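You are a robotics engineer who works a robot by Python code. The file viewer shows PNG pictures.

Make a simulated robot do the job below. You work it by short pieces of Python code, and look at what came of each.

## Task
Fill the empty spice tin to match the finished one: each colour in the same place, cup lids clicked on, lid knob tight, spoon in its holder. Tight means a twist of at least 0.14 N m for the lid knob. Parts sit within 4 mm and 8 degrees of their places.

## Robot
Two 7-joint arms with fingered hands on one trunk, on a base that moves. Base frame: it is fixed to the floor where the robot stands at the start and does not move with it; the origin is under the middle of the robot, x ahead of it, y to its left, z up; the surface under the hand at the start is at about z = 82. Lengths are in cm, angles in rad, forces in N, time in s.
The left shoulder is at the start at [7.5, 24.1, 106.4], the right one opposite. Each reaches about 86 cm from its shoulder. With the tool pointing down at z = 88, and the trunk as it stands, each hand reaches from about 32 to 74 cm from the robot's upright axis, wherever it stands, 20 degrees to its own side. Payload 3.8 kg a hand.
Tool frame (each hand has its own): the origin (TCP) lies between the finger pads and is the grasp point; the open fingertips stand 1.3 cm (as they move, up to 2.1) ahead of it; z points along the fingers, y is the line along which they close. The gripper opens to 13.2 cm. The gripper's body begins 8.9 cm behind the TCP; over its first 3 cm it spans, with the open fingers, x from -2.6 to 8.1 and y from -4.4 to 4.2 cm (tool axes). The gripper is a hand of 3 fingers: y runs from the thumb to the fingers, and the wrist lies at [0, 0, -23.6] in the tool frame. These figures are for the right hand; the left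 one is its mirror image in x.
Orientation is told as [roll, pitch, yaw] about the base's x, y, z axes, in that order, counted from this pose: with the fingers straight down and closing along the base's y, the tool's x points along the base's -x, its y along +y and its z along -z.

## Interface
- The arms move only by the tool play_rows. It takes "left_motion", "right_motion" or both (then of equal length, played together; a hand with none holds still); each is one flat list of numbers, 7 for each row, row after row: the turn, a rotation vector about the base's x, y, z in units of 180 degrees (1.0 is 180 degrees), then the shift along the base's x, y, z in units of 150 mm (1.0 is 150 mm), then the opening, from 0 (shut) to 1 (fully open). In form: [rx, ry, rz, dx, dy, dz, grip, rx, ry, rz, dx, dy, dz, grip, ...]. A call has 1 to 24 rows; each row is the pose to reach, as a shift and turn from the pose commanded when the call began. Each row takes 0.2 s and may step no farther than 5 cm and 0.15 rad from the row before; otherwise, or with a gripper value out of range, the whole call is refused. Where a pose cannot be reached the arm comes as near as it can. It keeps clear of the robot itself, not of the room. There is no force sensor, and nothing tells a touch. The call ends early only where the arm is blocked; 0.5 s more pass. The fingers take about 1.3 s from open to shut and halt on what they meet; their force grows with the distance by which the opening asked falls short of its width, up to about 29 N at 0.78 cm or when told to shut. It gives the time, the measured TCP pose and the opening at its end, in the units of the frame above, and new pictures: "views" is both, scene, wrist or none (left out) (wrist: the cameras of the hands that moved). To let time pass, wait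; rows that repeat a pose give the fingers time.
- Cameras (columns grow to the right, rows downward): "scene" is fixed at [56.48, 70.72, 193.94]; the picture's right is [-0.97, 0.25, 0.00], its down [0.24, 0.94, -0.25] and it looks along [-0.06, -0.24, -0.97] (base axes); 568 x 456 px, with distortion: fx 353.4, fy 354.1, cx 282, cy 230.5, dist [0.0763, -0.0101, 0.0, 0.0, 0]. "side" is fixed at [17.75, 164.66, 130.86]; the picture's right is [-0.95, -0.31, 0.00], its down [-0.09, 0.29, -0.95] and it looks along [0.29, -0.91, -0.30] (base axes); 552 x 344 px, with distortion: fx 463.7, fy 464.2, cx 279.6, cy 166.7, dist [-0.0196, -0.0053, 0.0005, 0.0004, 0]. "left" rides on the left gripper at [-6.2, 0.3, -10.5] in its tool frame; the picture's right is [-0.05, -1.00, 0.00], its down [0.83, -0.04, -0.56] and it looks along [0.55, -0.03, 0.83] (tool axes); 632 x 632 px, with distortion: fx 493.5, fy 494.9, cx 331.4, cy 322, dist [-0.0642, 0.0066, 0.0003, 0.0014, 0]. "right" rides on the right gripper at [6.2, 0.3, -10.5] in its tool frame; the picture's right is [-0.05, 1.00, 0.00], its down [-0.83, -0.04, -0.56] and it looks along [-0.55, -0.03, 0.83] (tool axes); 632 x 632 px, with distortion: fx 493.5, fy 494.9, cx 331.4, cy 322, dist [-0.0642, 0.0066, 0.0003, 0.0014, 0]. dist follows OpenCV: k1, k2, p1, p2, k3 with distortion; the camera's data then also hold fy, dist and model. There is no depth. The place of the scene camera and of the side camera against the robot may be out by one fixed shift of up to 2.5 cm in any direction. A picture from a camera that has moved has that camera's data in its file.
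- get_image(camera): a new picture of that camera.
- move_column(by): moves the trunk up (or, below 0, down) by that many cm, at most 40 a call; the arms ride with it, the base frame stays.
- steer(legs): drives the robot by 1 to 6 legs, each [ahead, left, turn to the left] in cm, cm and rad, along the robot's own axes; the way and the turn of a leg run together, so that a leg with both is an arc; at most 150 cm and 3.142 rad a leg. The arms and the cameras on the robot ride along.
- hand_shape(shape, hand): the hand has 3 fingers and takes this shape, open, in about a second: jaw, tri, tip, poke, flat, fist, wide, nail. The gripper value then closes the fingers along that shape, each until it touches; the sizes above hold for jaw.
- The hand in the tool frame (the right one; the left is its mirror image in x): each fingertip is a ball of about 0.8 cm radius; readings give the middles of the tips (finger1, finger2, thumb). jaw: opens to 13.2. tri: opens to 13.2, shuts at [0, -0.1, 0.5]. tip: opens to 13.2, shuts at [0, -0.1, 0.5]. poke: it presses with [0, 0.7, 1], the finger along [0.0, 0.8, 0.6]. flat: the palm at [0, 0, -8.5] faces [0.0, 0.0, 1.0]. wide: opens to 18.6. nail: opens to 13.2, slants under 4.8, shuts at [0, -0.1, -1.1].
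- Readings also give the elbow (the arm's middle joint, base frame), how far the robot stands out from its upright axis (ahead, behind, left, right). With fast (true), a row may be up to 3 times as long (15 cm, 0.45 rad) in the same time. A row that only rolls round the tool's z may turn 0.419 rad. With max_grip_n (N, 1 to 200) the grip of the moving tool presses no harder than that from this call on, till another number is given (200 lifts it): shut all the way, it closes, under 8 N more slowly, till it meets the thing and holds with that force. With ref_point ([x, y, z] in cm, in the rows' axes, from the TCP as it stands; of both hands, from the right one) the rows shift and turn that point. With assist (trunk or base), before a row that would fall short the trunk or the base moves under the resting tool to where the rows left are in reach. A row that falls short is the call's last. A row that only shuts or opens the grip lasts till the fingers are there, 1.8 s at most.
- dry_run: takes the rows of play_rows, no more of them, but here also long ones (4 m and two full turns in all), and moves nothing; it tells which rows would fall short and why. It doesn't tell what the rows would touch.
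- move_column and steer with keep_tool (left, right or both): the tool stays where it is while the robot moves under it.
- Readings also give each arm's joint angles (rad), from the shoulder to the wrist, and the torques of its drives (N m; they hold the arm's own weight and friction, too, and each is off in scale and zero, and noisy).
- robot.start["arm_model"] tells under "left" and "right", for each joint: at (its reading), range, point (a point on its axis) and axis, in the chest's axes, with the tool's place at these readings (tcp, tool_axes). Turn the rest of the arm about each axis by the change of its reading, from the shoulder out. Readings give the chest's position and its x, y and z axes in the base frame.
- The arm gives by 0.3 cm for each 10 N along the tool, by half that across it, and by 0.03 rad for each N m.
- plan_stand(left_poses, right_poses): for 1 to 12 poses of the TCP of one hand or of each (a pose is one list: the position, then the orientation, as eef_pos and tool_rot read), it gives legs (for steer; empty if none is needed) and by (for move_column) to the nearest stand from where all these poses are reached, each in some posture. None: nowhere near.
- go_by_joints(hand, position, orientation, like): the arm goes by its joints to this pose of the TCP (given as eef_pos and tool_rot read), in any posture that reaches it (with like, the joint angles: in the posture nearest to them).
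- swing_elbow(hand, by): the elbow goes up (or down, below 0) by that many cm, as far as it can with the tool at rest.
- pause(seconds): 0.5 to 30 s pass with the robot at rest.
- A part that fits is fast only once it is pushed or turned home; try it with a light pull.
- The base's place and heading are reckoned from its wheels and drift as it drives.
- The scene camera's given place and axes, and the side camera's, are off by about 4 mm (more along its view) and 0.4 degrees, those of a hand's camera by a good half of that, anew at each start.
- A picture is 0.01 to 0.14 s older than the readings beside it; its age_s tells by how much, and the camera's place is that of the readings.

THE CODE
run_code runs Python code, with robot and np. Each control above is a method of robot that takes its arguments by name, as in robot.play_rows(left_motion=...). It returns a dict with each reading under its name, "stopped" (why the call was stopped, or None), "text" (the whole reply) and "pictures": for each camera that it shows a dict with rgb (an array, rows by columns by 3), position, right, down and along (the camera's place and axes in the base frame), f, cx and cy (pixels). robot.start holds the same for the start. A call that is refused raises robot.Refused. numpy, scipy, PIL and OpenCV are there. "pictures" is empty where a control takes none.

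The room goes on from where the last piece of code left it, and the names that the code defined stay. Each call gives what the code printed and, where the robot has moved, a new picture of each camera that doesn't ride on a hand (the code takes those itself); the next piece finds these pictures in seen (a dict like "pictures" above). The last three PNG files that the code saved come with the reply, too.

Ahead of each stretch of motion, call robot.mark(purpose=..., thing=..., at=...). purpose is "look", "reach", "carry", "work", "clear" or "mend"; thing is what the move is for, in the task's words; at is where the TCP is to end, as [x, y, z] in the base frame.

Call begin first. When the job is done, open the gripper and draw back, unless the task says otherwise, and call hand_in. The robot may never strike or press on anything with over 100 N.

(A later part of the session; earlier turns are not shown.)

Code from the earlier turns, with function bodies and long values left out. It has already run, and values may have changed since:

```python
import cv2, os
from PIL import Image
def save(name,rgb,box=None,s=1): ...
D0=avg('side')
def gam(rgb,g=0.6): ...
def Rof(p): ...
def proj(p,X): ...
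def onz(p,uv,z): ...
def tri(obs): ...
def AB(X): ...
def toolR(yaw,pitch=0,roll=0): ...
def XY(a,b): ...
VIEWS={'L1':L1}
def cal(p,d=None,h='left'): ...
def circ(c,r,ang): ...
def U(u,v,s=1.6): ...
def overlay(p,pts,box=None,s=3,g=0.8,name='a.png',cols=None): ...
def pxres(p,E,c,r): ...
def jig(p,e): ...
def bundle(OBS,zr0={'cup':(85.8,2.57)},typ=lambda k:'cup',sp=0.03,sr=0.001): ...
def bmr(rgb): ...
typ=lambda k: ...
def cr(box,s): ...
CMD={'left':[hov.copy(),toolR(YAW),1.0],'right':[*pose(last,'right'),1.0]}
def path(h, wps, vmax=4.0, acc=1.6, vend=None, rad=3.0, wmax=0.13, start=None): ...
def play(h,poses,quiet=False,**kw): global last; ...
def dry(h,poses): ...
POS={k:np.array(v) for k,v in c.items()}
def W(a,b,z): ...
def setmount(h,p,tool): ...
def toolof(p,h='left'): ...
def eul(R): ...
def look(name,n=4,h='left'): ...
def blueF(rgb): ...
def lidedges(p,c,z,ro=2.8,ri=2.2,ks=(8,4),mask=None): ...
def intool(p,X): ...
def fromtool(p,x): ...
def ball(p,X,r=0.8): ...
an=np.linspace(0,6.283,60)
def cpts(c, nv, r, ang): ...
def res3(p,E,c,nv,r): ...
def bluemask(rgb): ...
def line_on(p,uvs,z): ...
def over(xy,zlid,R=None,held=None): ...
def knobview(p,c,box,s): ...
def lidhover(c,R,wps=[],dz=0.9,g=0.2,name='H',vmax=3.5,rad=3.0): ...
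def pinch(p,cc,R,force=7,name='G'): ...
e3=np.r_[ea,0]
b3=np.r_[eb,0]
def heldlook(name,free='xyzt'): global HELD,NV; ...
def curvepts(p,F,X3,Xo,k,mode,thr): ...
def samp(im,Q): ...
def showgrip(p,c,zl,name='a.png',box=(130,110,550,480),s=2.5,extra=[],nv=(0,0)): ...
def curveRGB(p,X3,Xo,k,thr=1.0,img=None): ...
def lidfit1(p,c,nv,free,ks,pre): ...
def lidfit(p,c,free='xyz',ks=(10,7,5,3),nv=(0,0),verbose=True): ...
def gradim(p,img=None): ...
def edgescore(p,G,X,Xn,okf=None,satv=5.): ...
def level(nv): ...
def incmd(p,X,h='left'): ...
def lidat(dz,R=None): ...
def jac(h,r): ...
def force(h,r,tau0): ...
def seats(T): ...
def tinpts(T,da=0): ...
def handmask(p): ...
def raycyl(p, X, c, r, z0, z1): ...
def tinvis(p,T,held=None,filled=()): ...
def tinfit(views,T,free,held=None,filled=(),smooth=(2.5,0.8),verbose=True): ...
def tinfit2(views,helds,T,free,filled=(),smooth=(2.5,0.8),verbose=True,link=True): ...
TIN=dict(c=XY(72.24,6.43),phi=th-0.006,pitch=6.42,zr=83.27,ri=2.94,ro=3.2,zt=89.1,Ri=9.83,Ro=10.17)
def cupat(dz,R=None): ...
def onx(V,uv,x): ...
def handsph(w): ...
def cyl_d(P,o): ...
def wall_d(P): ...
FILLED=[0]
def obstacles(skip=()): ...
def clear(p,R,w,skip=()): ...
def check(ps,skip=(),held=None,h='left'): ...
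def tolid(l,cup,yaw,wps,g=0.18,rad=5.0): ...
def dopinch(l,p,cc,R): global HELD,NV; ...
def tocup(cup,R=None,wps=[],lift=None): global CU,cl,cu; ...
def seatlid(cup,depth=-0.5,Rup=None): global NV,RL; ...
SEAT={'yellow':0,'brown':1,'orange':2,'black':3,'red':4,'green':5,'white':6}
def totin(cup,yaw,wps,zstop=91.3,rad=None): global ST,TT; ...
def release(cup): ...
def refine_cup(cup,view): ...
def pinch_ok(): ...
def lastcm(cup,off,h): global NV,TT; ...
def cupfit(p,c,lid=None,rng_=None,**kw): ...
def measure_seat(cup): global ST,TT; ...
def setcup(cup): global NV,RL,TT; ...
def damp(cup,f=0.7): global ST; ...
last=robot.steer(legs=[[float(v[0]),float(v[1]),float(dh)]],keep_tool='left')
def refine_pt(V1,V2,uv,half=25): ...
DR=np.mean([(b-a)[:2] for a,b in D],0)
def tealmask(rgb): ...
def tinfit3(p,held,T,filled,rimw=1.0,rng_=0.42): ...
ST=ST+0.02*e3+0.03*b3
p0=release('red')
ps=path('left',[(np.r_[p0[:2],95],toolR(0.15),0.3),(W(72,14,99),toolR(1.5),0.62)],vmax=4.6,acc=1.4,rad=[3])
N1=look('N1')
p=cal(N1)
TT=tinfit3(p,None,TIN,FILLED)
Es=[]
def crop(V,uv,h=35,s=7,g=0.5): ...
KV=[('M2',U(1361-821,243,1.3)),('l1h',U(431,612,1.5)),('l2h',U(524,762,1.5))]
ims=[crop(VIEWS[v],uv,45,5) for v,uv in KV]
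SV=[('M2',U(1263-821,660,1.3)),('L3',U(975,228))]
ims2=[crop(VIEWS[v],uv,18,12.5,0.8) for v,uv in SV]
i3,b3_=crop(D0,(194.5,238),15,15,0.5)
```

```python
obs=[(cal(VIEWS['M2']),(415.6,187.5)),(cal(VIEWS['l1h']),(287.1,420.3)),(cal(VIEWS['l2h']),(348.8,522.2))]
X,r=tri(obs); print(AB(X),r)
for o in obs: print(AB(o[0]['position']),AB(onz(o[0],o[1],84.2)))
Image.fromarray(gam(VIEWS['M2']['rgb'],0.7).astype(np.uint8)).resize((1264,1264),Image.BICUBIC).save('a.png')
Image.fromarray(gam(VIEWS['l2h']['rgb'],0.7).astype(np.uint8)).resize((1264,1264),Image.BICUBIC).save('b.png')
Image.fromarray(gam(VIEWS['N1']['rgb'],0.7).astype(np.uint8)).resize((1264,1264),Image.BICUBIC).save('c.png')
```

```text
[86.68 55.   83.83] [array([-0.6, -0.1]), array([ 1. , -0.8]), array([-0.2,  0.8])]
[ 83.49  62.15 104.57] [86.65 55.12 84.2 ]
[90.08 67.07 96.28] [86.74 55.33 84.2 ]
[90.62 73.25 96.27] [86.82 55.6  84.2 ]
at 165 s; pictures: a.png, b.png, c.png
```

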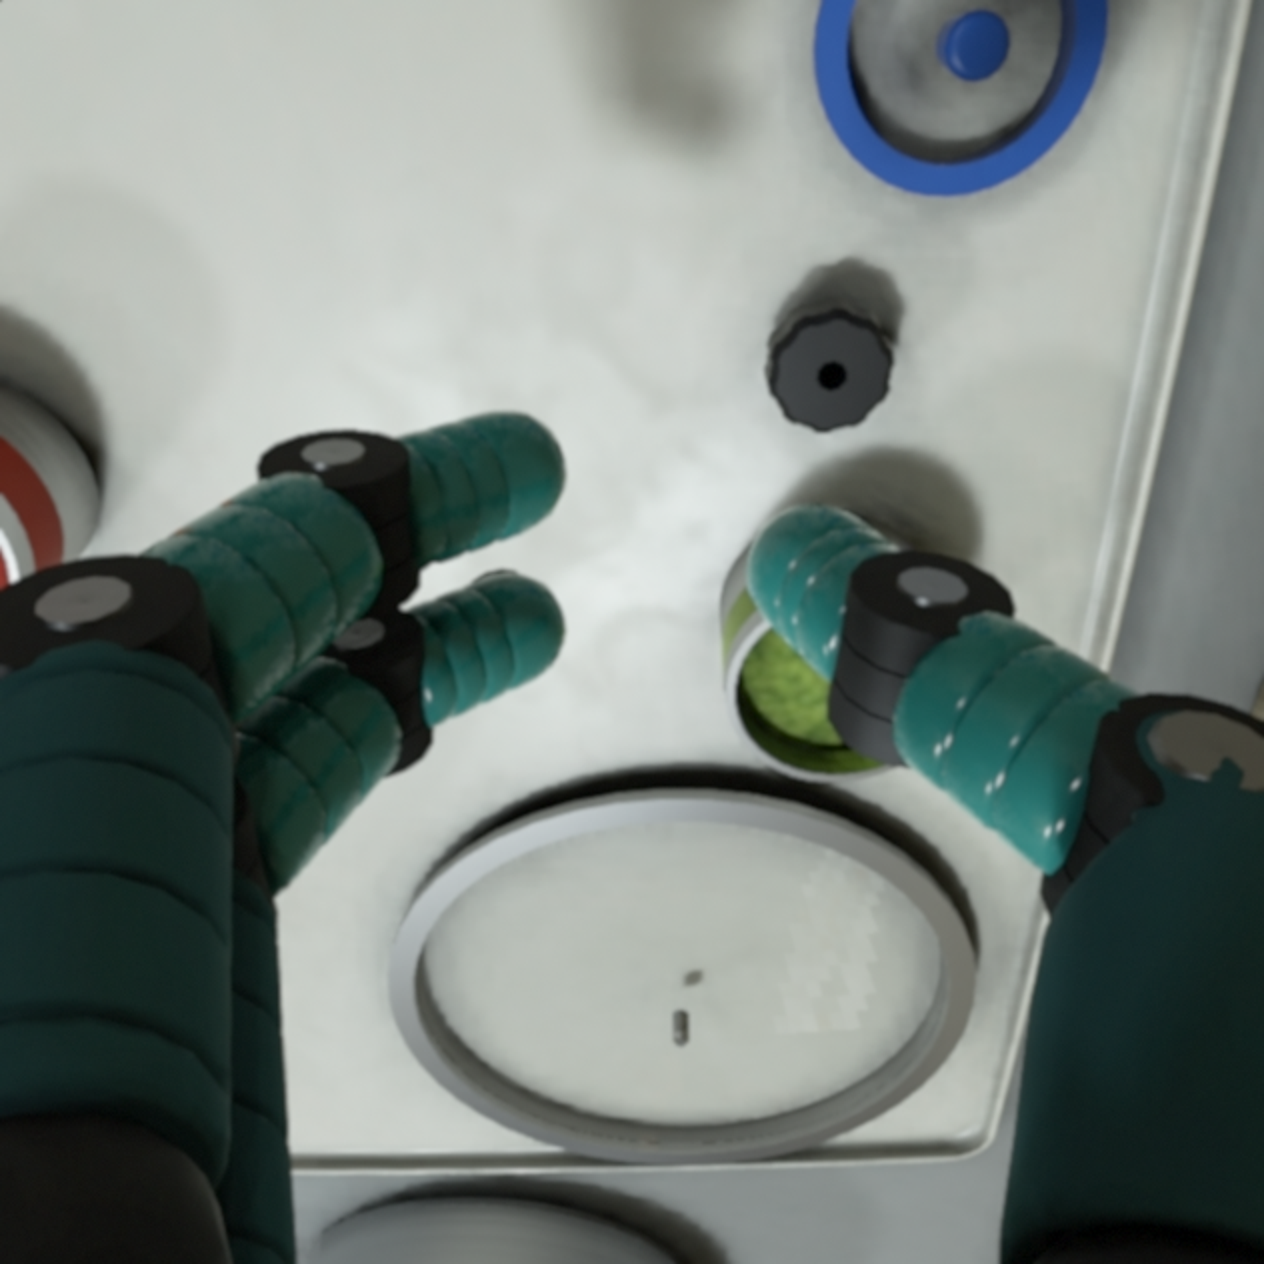

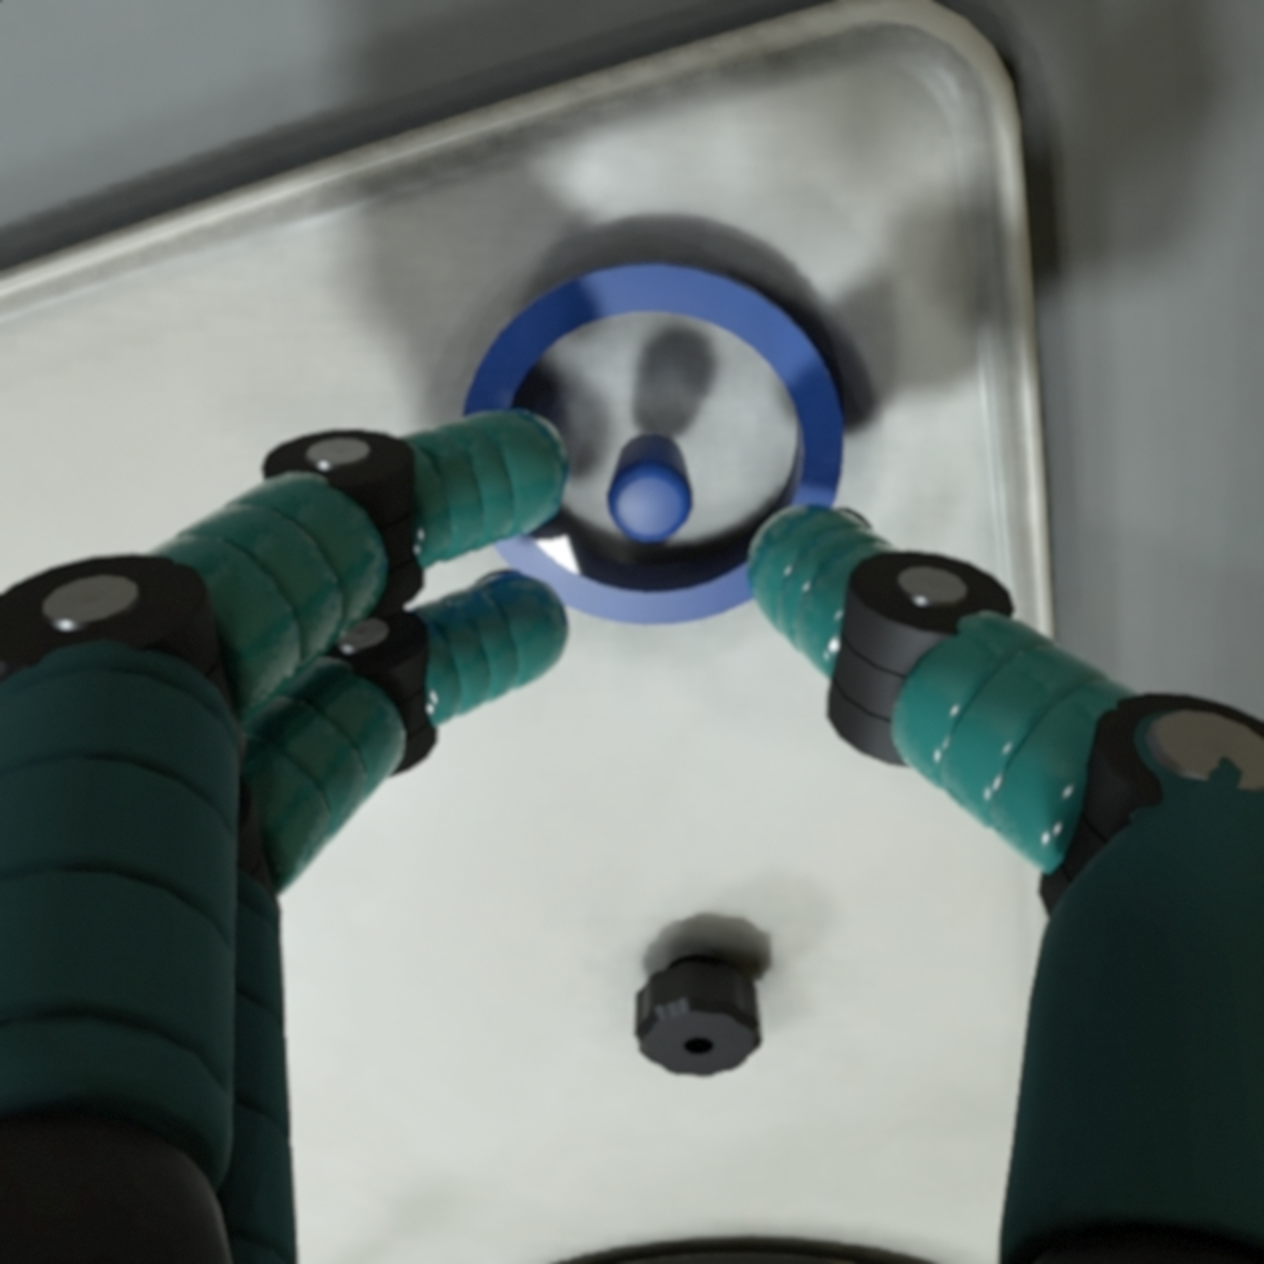

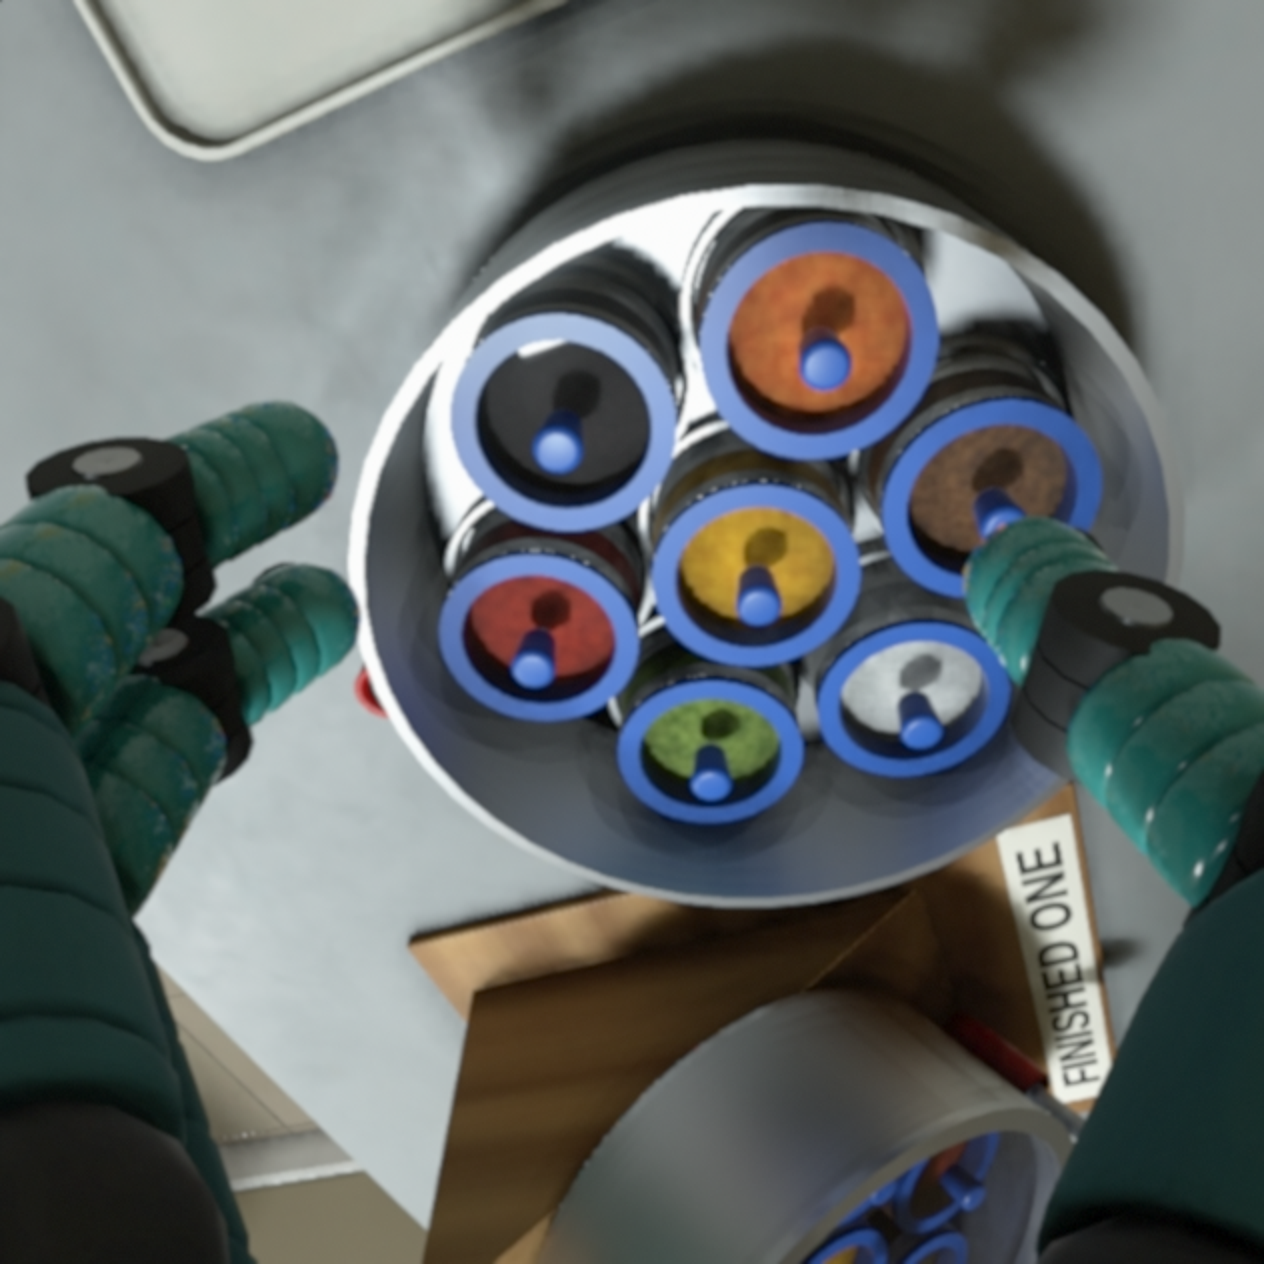

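```python
K0=np.array(X)
ims=[]
for n in ['M2','l1h','l1g','l2h','l2g','greeno','greenp','greenu']:
    p=cal(VIEWS[n]); uv=proj(p,K0); print(n,uv.round(1),AB(p['position']))
    if 0<uv[0]<632 and 0<uv[1]<632:
        im,o=crop(p,uv+np.array([0,-10]),h=50,s=5,g=0.45); ims.append(im); print('  origin',o)
while len(ims)%3: ims.append(np.zeros_like(ims[0]))
Image.fromarray(np.vstack([np.hstack(ims[i:i+3]) for i in range(0,len(ims),3)])).save('a.png')
ims=[]
S_=W(82.6,32.5,84.2)
for n in VIEWS:
    p=cal(VIEWS[n]); Y=(S_-p['position'])@Rof(p).T
    uv=proj(p,S_)
    if Y[2]>0 and abs(Y[0]/Y[2])<0.8 and abs(Y[1]/Y[2])<0.8 and 5<uv[0]<627 and 5<uv[1]<627:
        im,o=crop(p,uv,h=30,s=5,g=0.8); im=im.copy(); cv2.putText(im,n,(5,20),0,0.7,(255,0,0),2); ims.append(im); print(n,uv.round(1),o,round(Y[2],1))
while len(ims)%5: ims.append(np.zeros_like(ims[0]))
Image.fromarray(np.vstack([np.hstack(ims[i:i+5]) for i in range(0,len(ims),5)])).save('b.png')
```

```text
M2 [415.  187.4] [ 83.49  62.15 104.57]
  origin (364, 127)
l1h [288.1 419.5] [90.08 67.07 96.28]
  origin (238, 359)
l1g [287.7 433.9] [89.99 66.85 95.38]
  origin (237, 373)
l2h [348.6 523. ] [90.62 73.25 96.27]
  origin (298, 463)
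l2g [352.7 543.3] [90.45 73.15 95.29]
  origin (302, 483)
greeno [231.4 -26.2] [ 89.31  53.45 100.57]
greenp [230.6 -15.9] [89.49 52.95 98.92]
greenu [238.3 -22.4] [89.32 53.18 99.87]
L3 [621.  142.1] (590, 112) 24.3
whiteo [424.8 555.9] (394, 525) 29.0
whitep [427.  589.4] (397, 559) 27.5
whiteu [421.7 572.5] (391, 542) 28.4
blacko [ 40.6 613.6] (10, 583) 33.5
blackp [ 33.2 626.4] (3, 596) 32.8
blacku [ 35.2 617.1] (5, 587) 33.3
l6h [584.  509.9] (554, 479) 19.5
l6g [593.1 523.1] (563, 493) 18.8
M1 [338.9 514.5] (308, 484) 33.5
M2 [339.3 515.6] (309, 485) 33.5
greeno [349.1 492.5] (319, 462) 25.9
greenp [352.7 541.7] (322, 511) 23.8
greenu [354.7 513.6] (324, 483) 24.9
at 165 s; pictures: a.png, b.png
```

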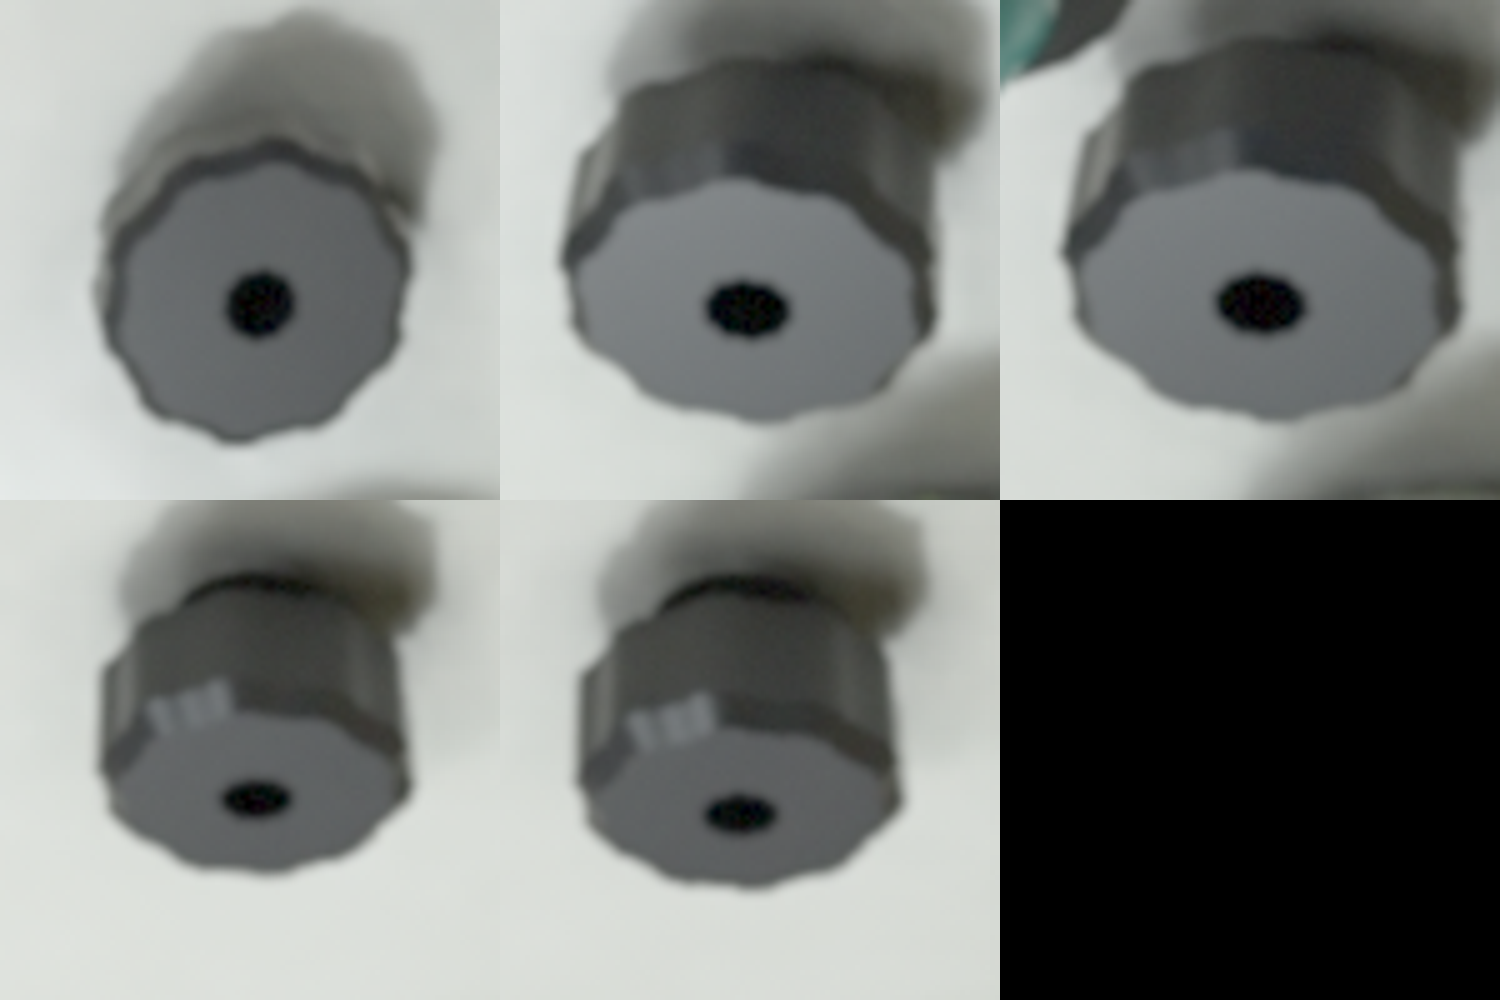

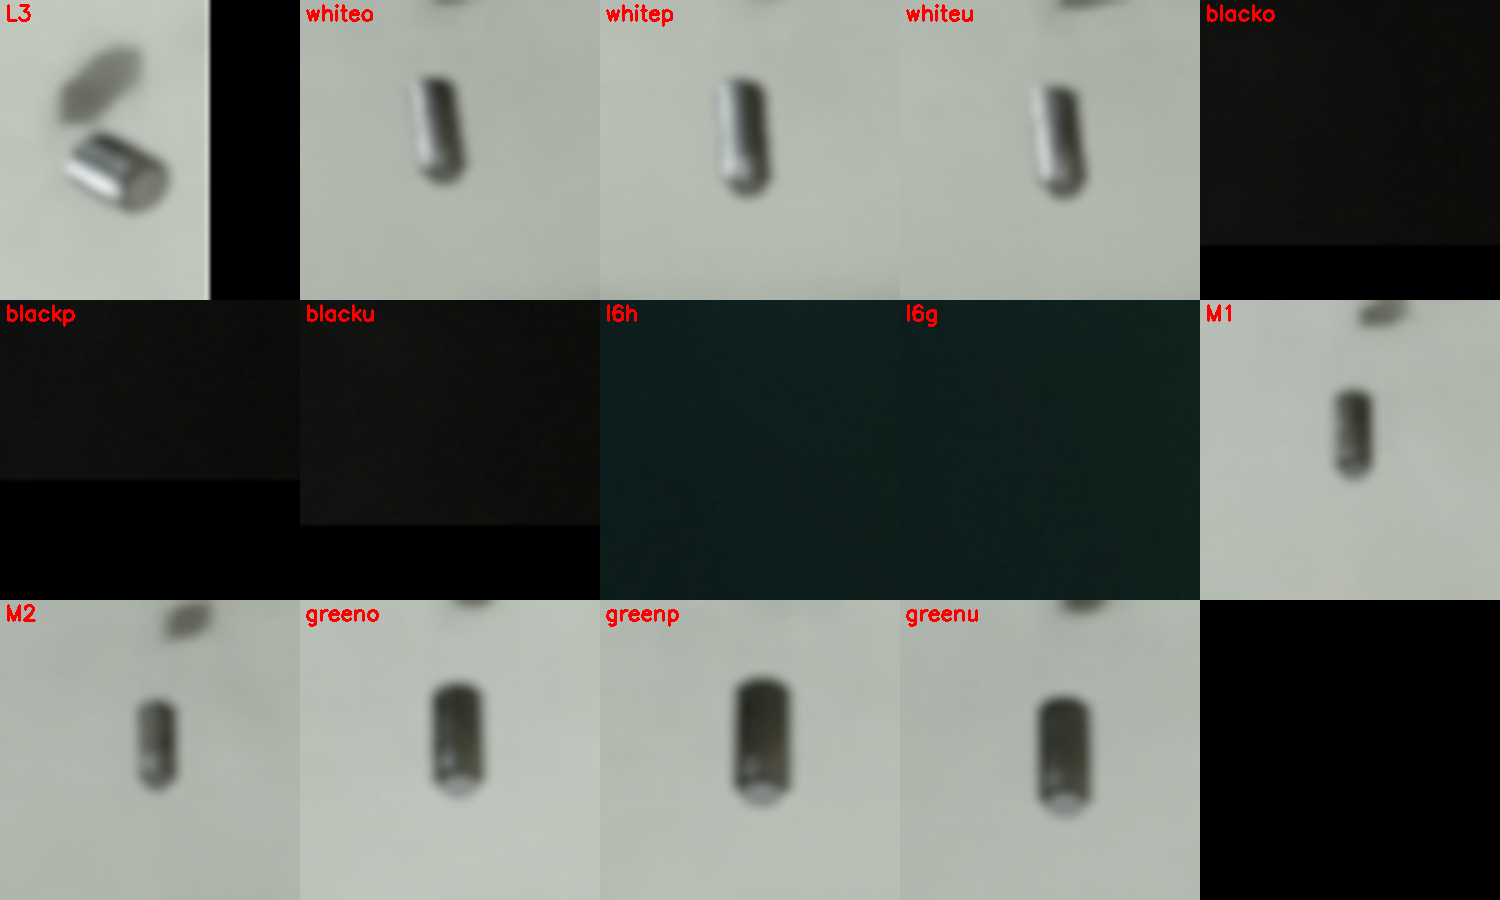

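```python
print(DR)
def old(n):
    p=dict(cal(VIEWS[n])); d=np.asarray(DR,float); d=np.r_[d,0][:3]
    p['position']=p['position']+d; return p
print(AB(np.r_[np.asarray(DR,float),0][:3]))
Xt,r=tri([(old('L3'),(619,149)),(old('whitep'),(426.2,594.8)),(cal(VIEWS['greenp']),(354,549.2)),(cal(VIEWS['greeno']),(350.4,498.6))]); print('top',AB(Xt),r)
Xb,r=tri([(old('L3'),(608,142)),(old('whitep'),(424.6,577)),(cal(VIEWS['greenp']),(354,529.2)),(cal(VIEWS['greeno']),(350,481.2))]); print('base',AB(Xb),r)
# knob model overlay
ims=[]
for n in ['M2','l1h','l2h']:
    p=cal(VIEWS[n]); uv=proj(p,K0)
    hole={'M2':(415.6,187.5),'l1h':(287.1,420.3),'l2h':(348.8,522.2)}[n]
    c=onz(p,hole,84.05); print(n,AB(c))
    u,v=int(uv[0]),int(uv[1])-10
    pts=[proj(p,circ(c,1.2,an)),proj(p,circ(c-[0,0,0.15],1.3,an)),proj(p,circ(c-[0,0,1.2],1.3,an)),proj(p,circ(c-[0,0,1.8],0.85,an)),proj(p,circ(c,0.28,an))]
    ims.append(overlay(p,pts,(u-50,v-50,u+50,v+50),5,0.4,None))
Image.fromarray(np.hstack(ims)).save('a.png')
for n in ['L19','whitet']:
    pass
Image.fromarray(gam(VIEWS['L19']['rgb'],0.7).astype(np.uint8)).resize((1264,1264),Image.BICUBIC).save('b.png')
Image.fromarray(gam(VIEWS['greenp']['rgb'],0.7).astype(np.uint8)).resize((1264,1264),Image.BICUBIC).save('c.png')
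```

```text
[ 0.13 -0.18]
[ 0.07 -0.21  0.  ]
top [82.58 32.06 84.35] [array([ 0.5, -1.6]), array([-1.6, -1.1]), array([1. , 0.4]), array([0.9, 1.2])]
base [82.56 32.1  83.26] [array([ 1.4, -0.8]), array([-1.5, -2.1]), array([0.6, 0.8]), array([0.4, 1.3])]
M2 [86.67 55.07 84.05]
l1h [86.7  55.18 84.05]
l2h [86.77 55.38 84.05]
at 165 s; pictures: a.png, b.png, c.png
```

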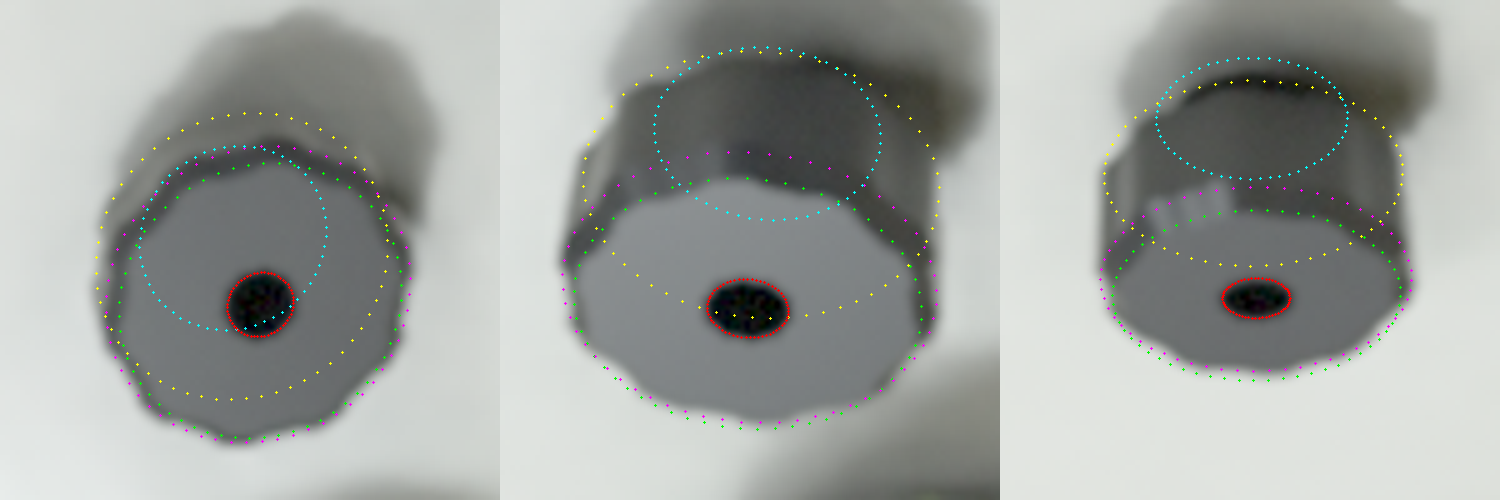

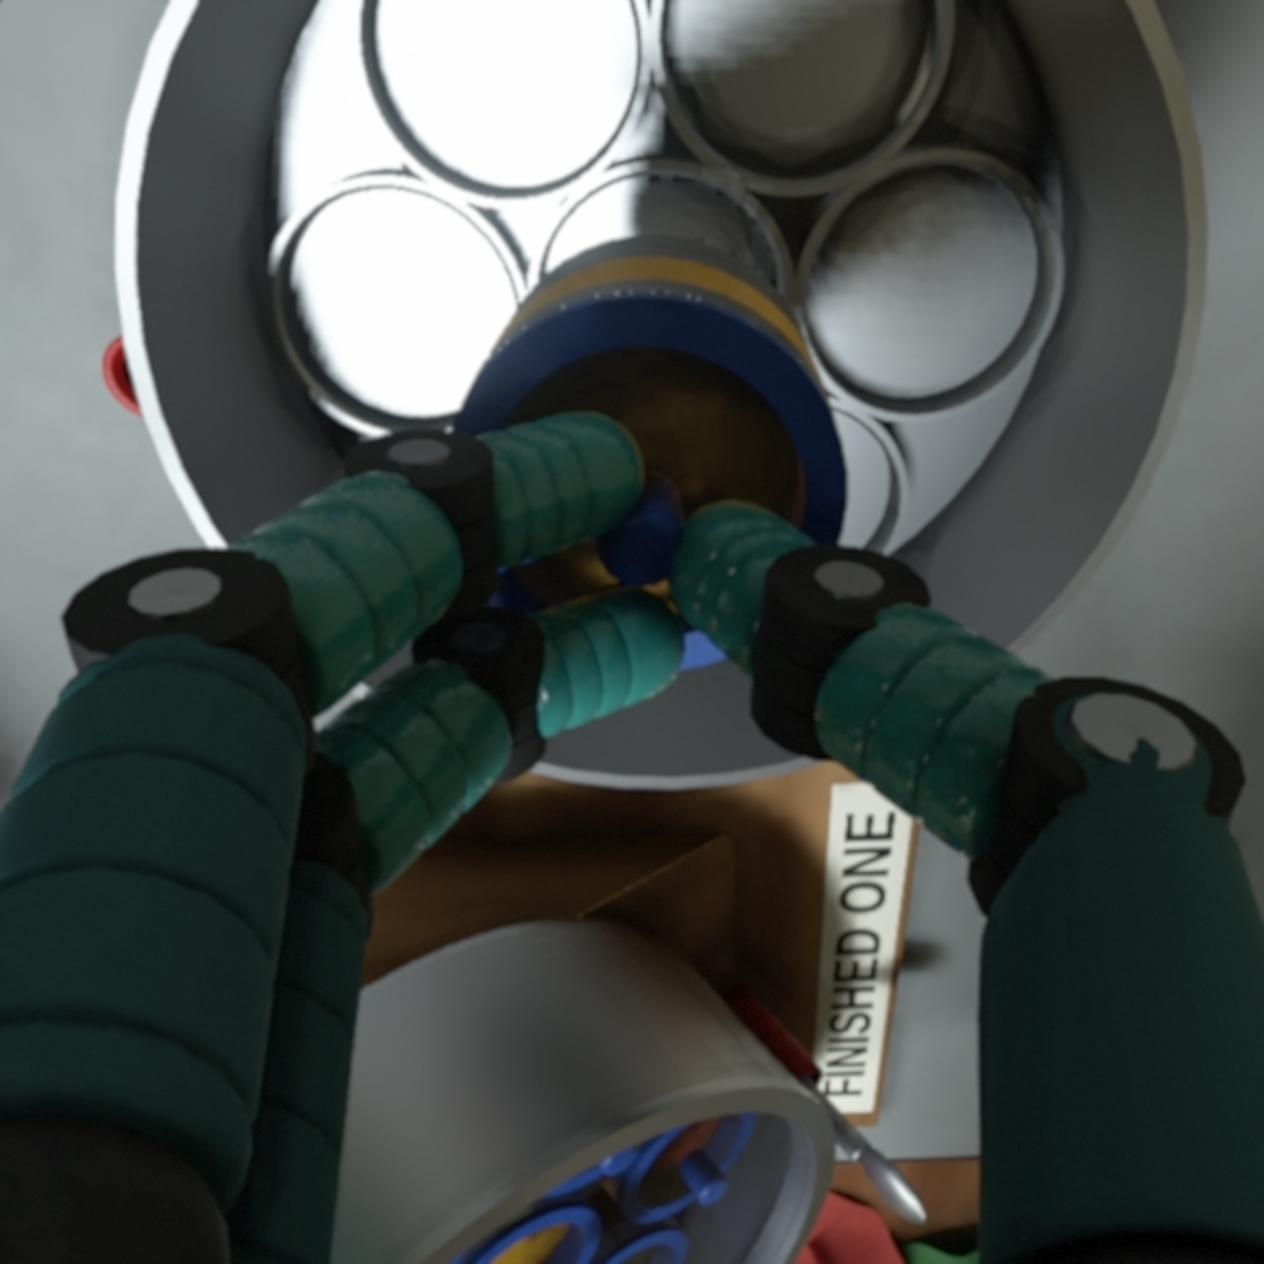

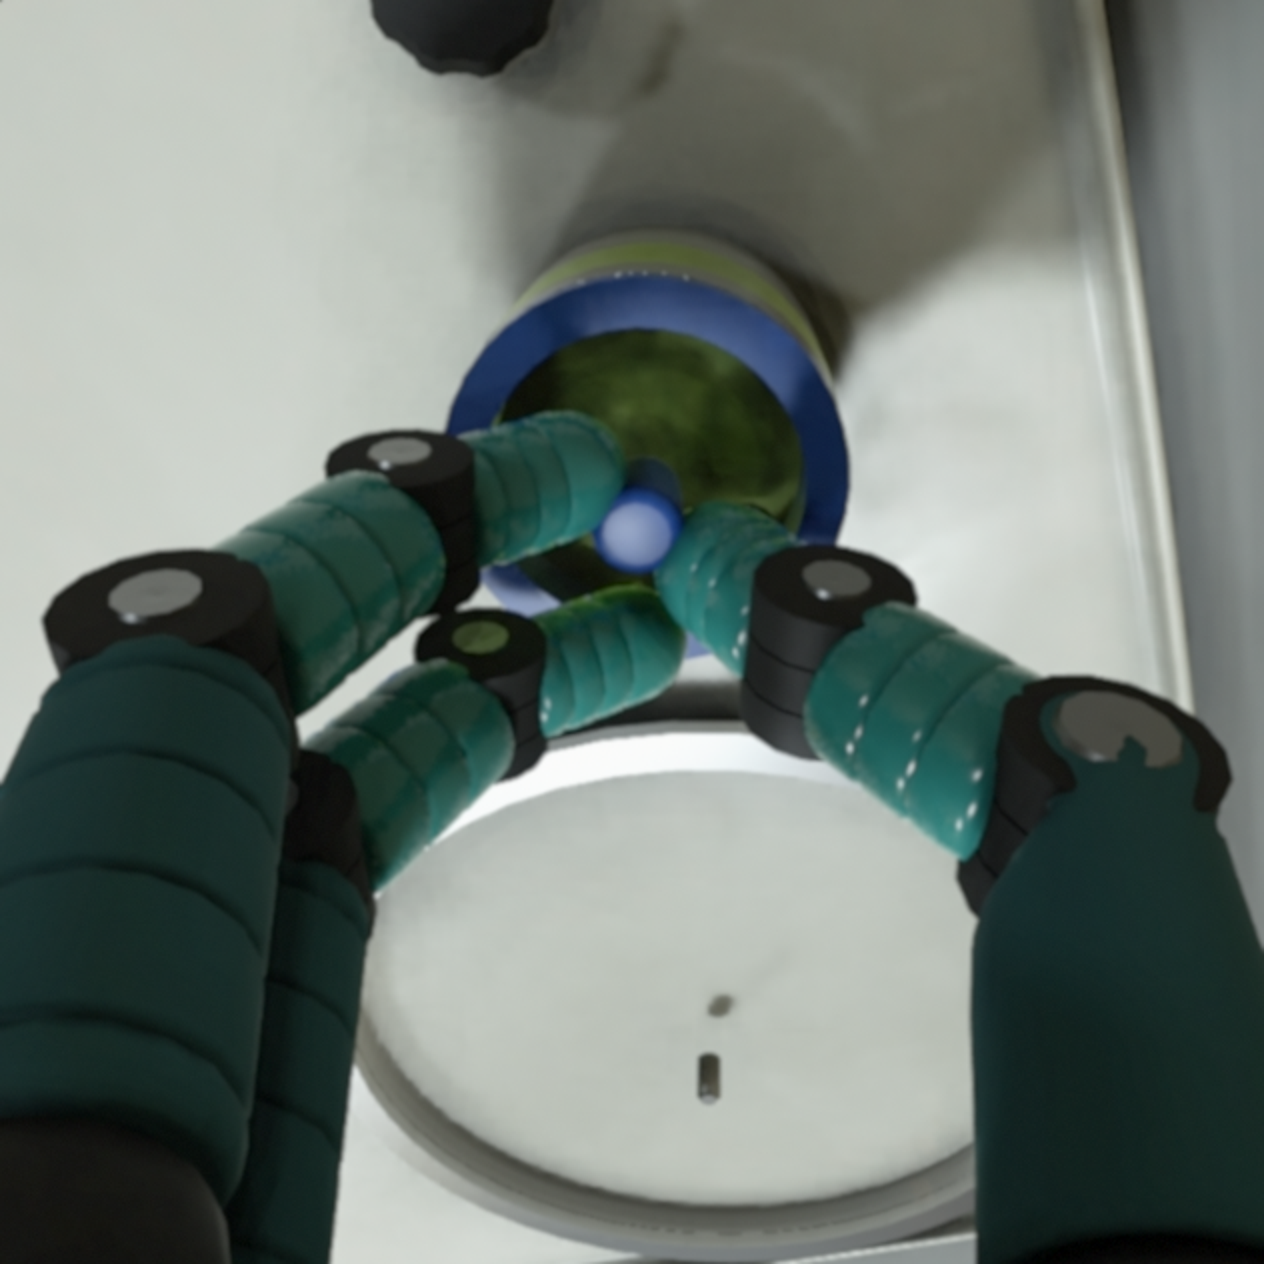

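```python
print(last['text'])
KN=np.array(X); STUD=np.array(Xt)
Rk=toolR(2.8)
off=np.array([0.1,0.15,0])
tk=KN-Rk@off; tk[2]=84.75
ps=path('left',[(W(78,32,98),toolR(2.05),0.5),(tk+[0,0,7],toolR(2.75),0.38),(tk,Rk,0.38)],vmax=4.2,rad=[8,5])
print(len(ps))
try: check(ps,skip=('knob',))
except Exception as e: print(e)
```

```text
time_s: 165.2
left_eef_pos: [64.01, 36.22, 99.12]
left_tool_rot: [0.007, 0.005, 1.497]
left_gripper_width: 7.97
left_shape: tip
left_fingertips: [[-1.17, 4.84, 0.49], [1.15, 4.82, 0.47], [-0.07, -5.09, 0.36]]
left_joint angles: [2.107, 1.196, -1.26, 1.267, -1.389, 1.799, 0.958]
left_joint torques: [14.53, 3.18, 5.45, 0.61, 0.06, 0.03, 0.04]
left_elbow: [46.73, 59.77, 115.16]
right_eef_pos: [27.38, 4.36, 103.56]
right_tool_rot: [0.001, -0.005, -0.365]
right_gripper_width: 13.18
right_shape: jaw
right_fingertips: [[1.25, 7.34, 0.52], [-1.24, 7.4, 0.53], [0.0, -7.4, 0.38]]
right_joint angles: [1.983, 1.147, -0.766, 2.007, 1.967, -2.002, -0.225]
right_joint torques: [12.93, 3.71, 5.8, -1.92, 0.0, -0.08, -0.03]
right_elbow: [10.27, -16.38, 113.55]
left joints allow a turn about the tool's z of: [3.84, -2.094]
trunk travel left (down, up): [-37.0, 11.1]
robot x, y, heading: [-2.77, 36.56, -0.456]
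stands out: [67.4, 28.0, 48.8, 49.2]
chest position: [1.22, 34.9, 106.9]
chest axes: [[0.7976, -0.3905, -0.4597], [0.4397, 0.8982, 0.0], [0.4129, -0.2021, 0.8881]]
15
rows 15 clearance (7.69, 'spoont', 6) every row is in reach
at 165 s; pictures: scene, side
```

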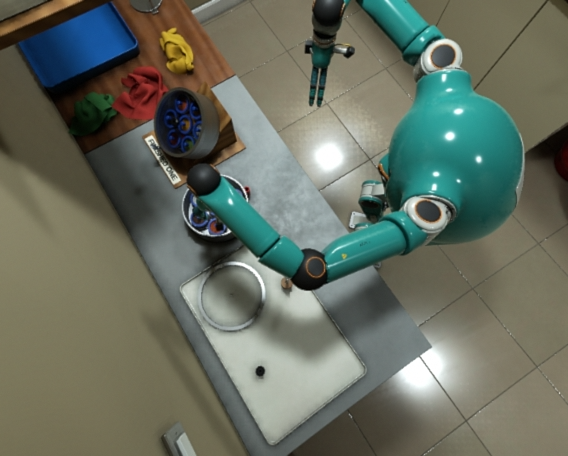

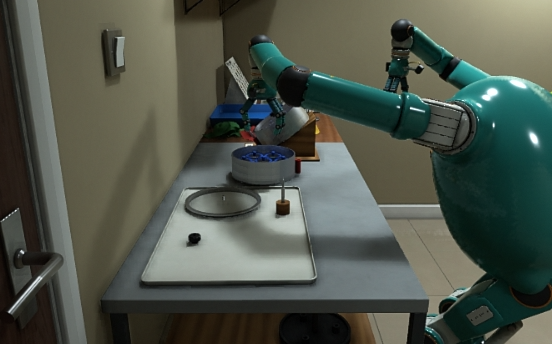

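```python
robot.mark(purpose='reach',thing='lid knob',at=[float(v) for v in tk])
play('left',ps)
p=cal(look('kh'))
uv=proj(p,KN); print(uv, intool(p,KN))
overlay(p,[proj(p,circ(KN,1.2,an)),proj(p,circ(KN,0.28,an))],(180,130,480,430),4,0.55,'a.png');
```

```text
t 168.6 AB [86.64 55.01 84.73] rot [0.01, -0.002, 2.79] w 4.99 q [ 1.52  1.87 -1.44  1.14 -1.13  1.33  1.27] elb [ 58.81  63.63 114.18] tq [ 6.13  7.82  4.59 -1.53  0.04  0.01  0.1 ] tips [[-1.25, 3.25, 0.47], [1.15, 3.23, 0.56], [0.04, -3.38, 0.39]]  
   err [-0.05 -0.16 -0.02]
kh tool [86.61 55.04 84.6 ] [0.0104, -0.0029, 2.7916] err [-0.09 -0.14 -0.15] 1
[324.91 281.13] [ 0.09 -0.02  0.77]
at 169 s; pictures: scene, side, a.png
```

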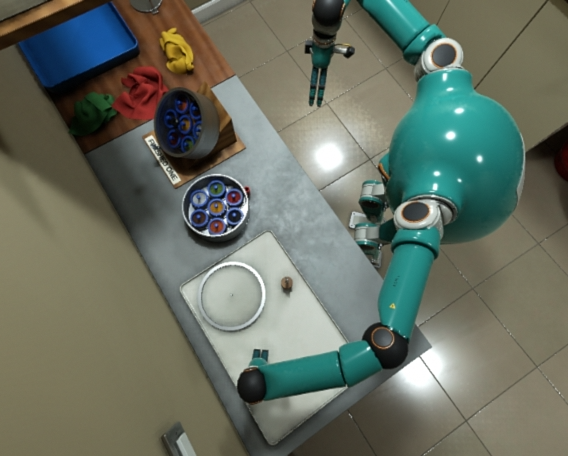

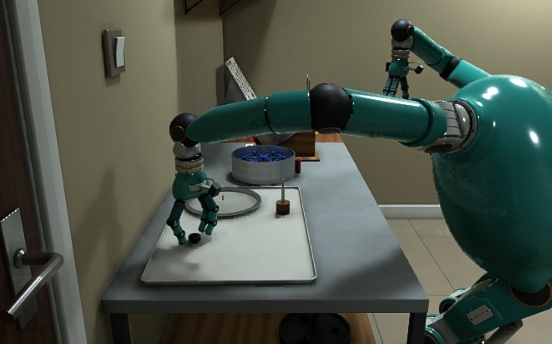

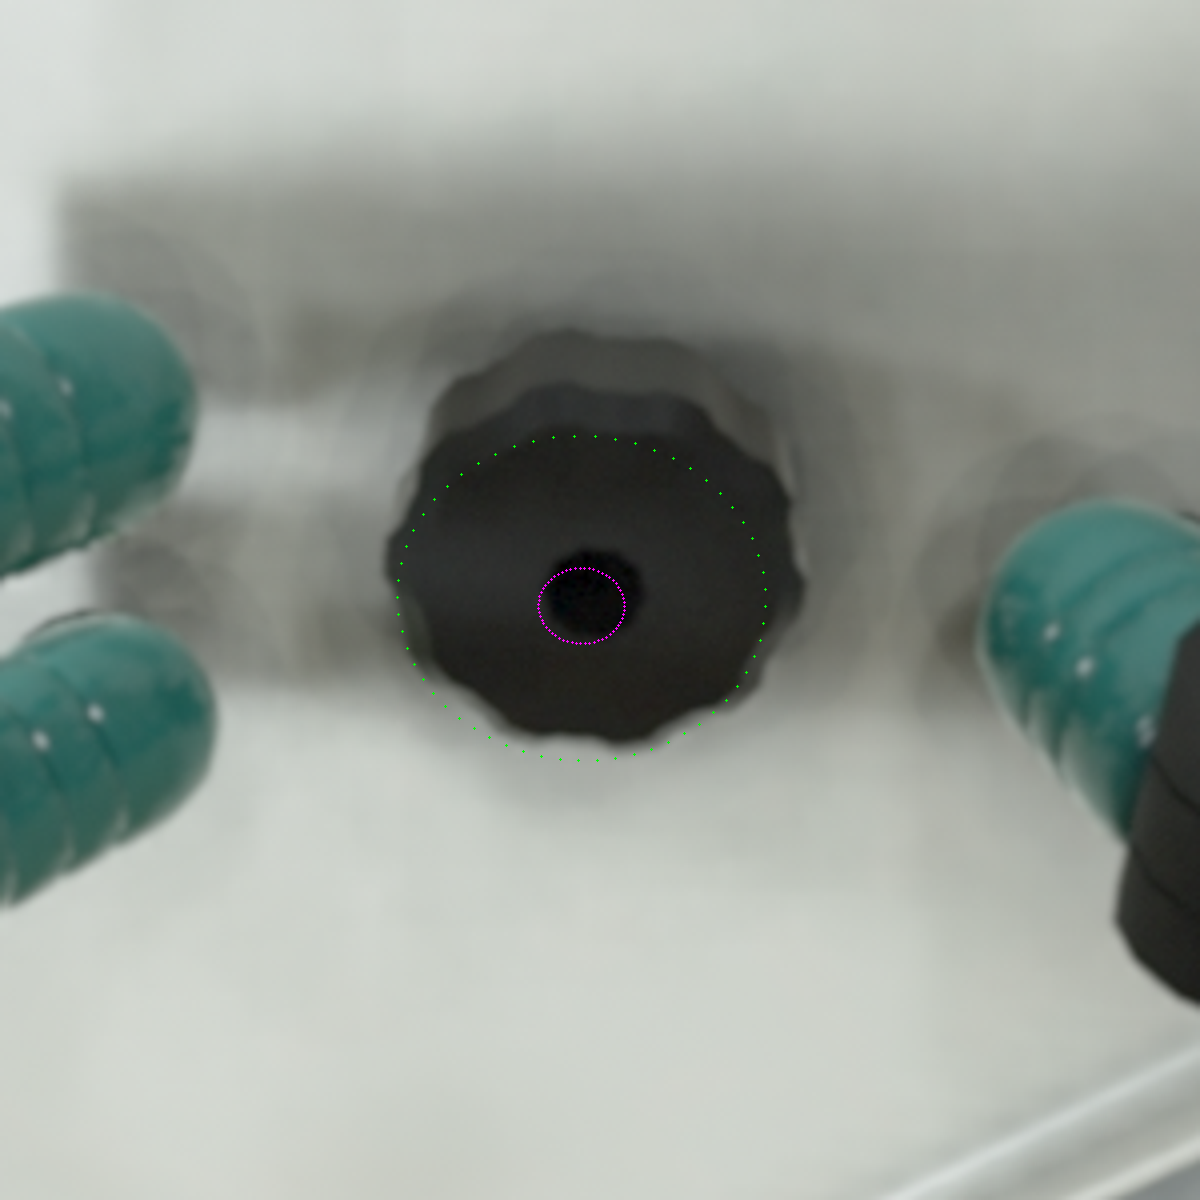

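```python
obs2=obs+[(p,(328.1,277.6))]
X2,r=tri(obs2); print(AB(X2),r)
c=onz(p,(328.1,277.6),X2[2]); it=intool(p,c); print(AB(c),it)
d=Rk@np.array([it[0]-0.1,it[1]-0.15,0])*0.8
tg=CMD['left'][0]+d; tg[2]=CMD['left'][0][2]-(it[2]-0.38)
print(AB(tg))
robot.mark(purpose='reach',thing='lid knob',at=[float(v) for v in tg])
play('left',[(tg,Rk,0.3),(tg,Rk,0.3),(tg,Rk,0.0)],max_grip_n=22)
p=cal(look('kg'))
overlay(p,[],(180,130,480,430),4,0.55,'a.png');
```

```text
[86.68 55.05 83.85] [array([-0.6, -1.2]), array([ 0.5, -1.4]), array([-0.5,  0.6]), array([-1.5,  2.8])]
[86.63 55.13 83.85] [-0.04 -0.1   0.75]
[86.73 55.4  84.38]
t 170.7 AB [86.76 55.52 84.42] rot [0.01, -0.002, 2.79] w 2.1 q [ 1.51  1.87 -1.45  1.13 -1.13  1.32  1.26] elb [ 58.81  63.63 114.18] tq [ 5.95  7.35  4.45 -1.97  0.11  0.06  0.08] tips [[-1.2, 1.68, 0.53], [1.25, 1.81, 0.56], [0.07, -1.7, 0.27]]  
   err [0.03 0.12 0.04]
kg tool [86.66 55.27 84.39] [0.0089, -0.0001, 2.7906] err [-0.07 -0.13  0.  ] 2
at 171 s; pictures: scene, side, a.png
```

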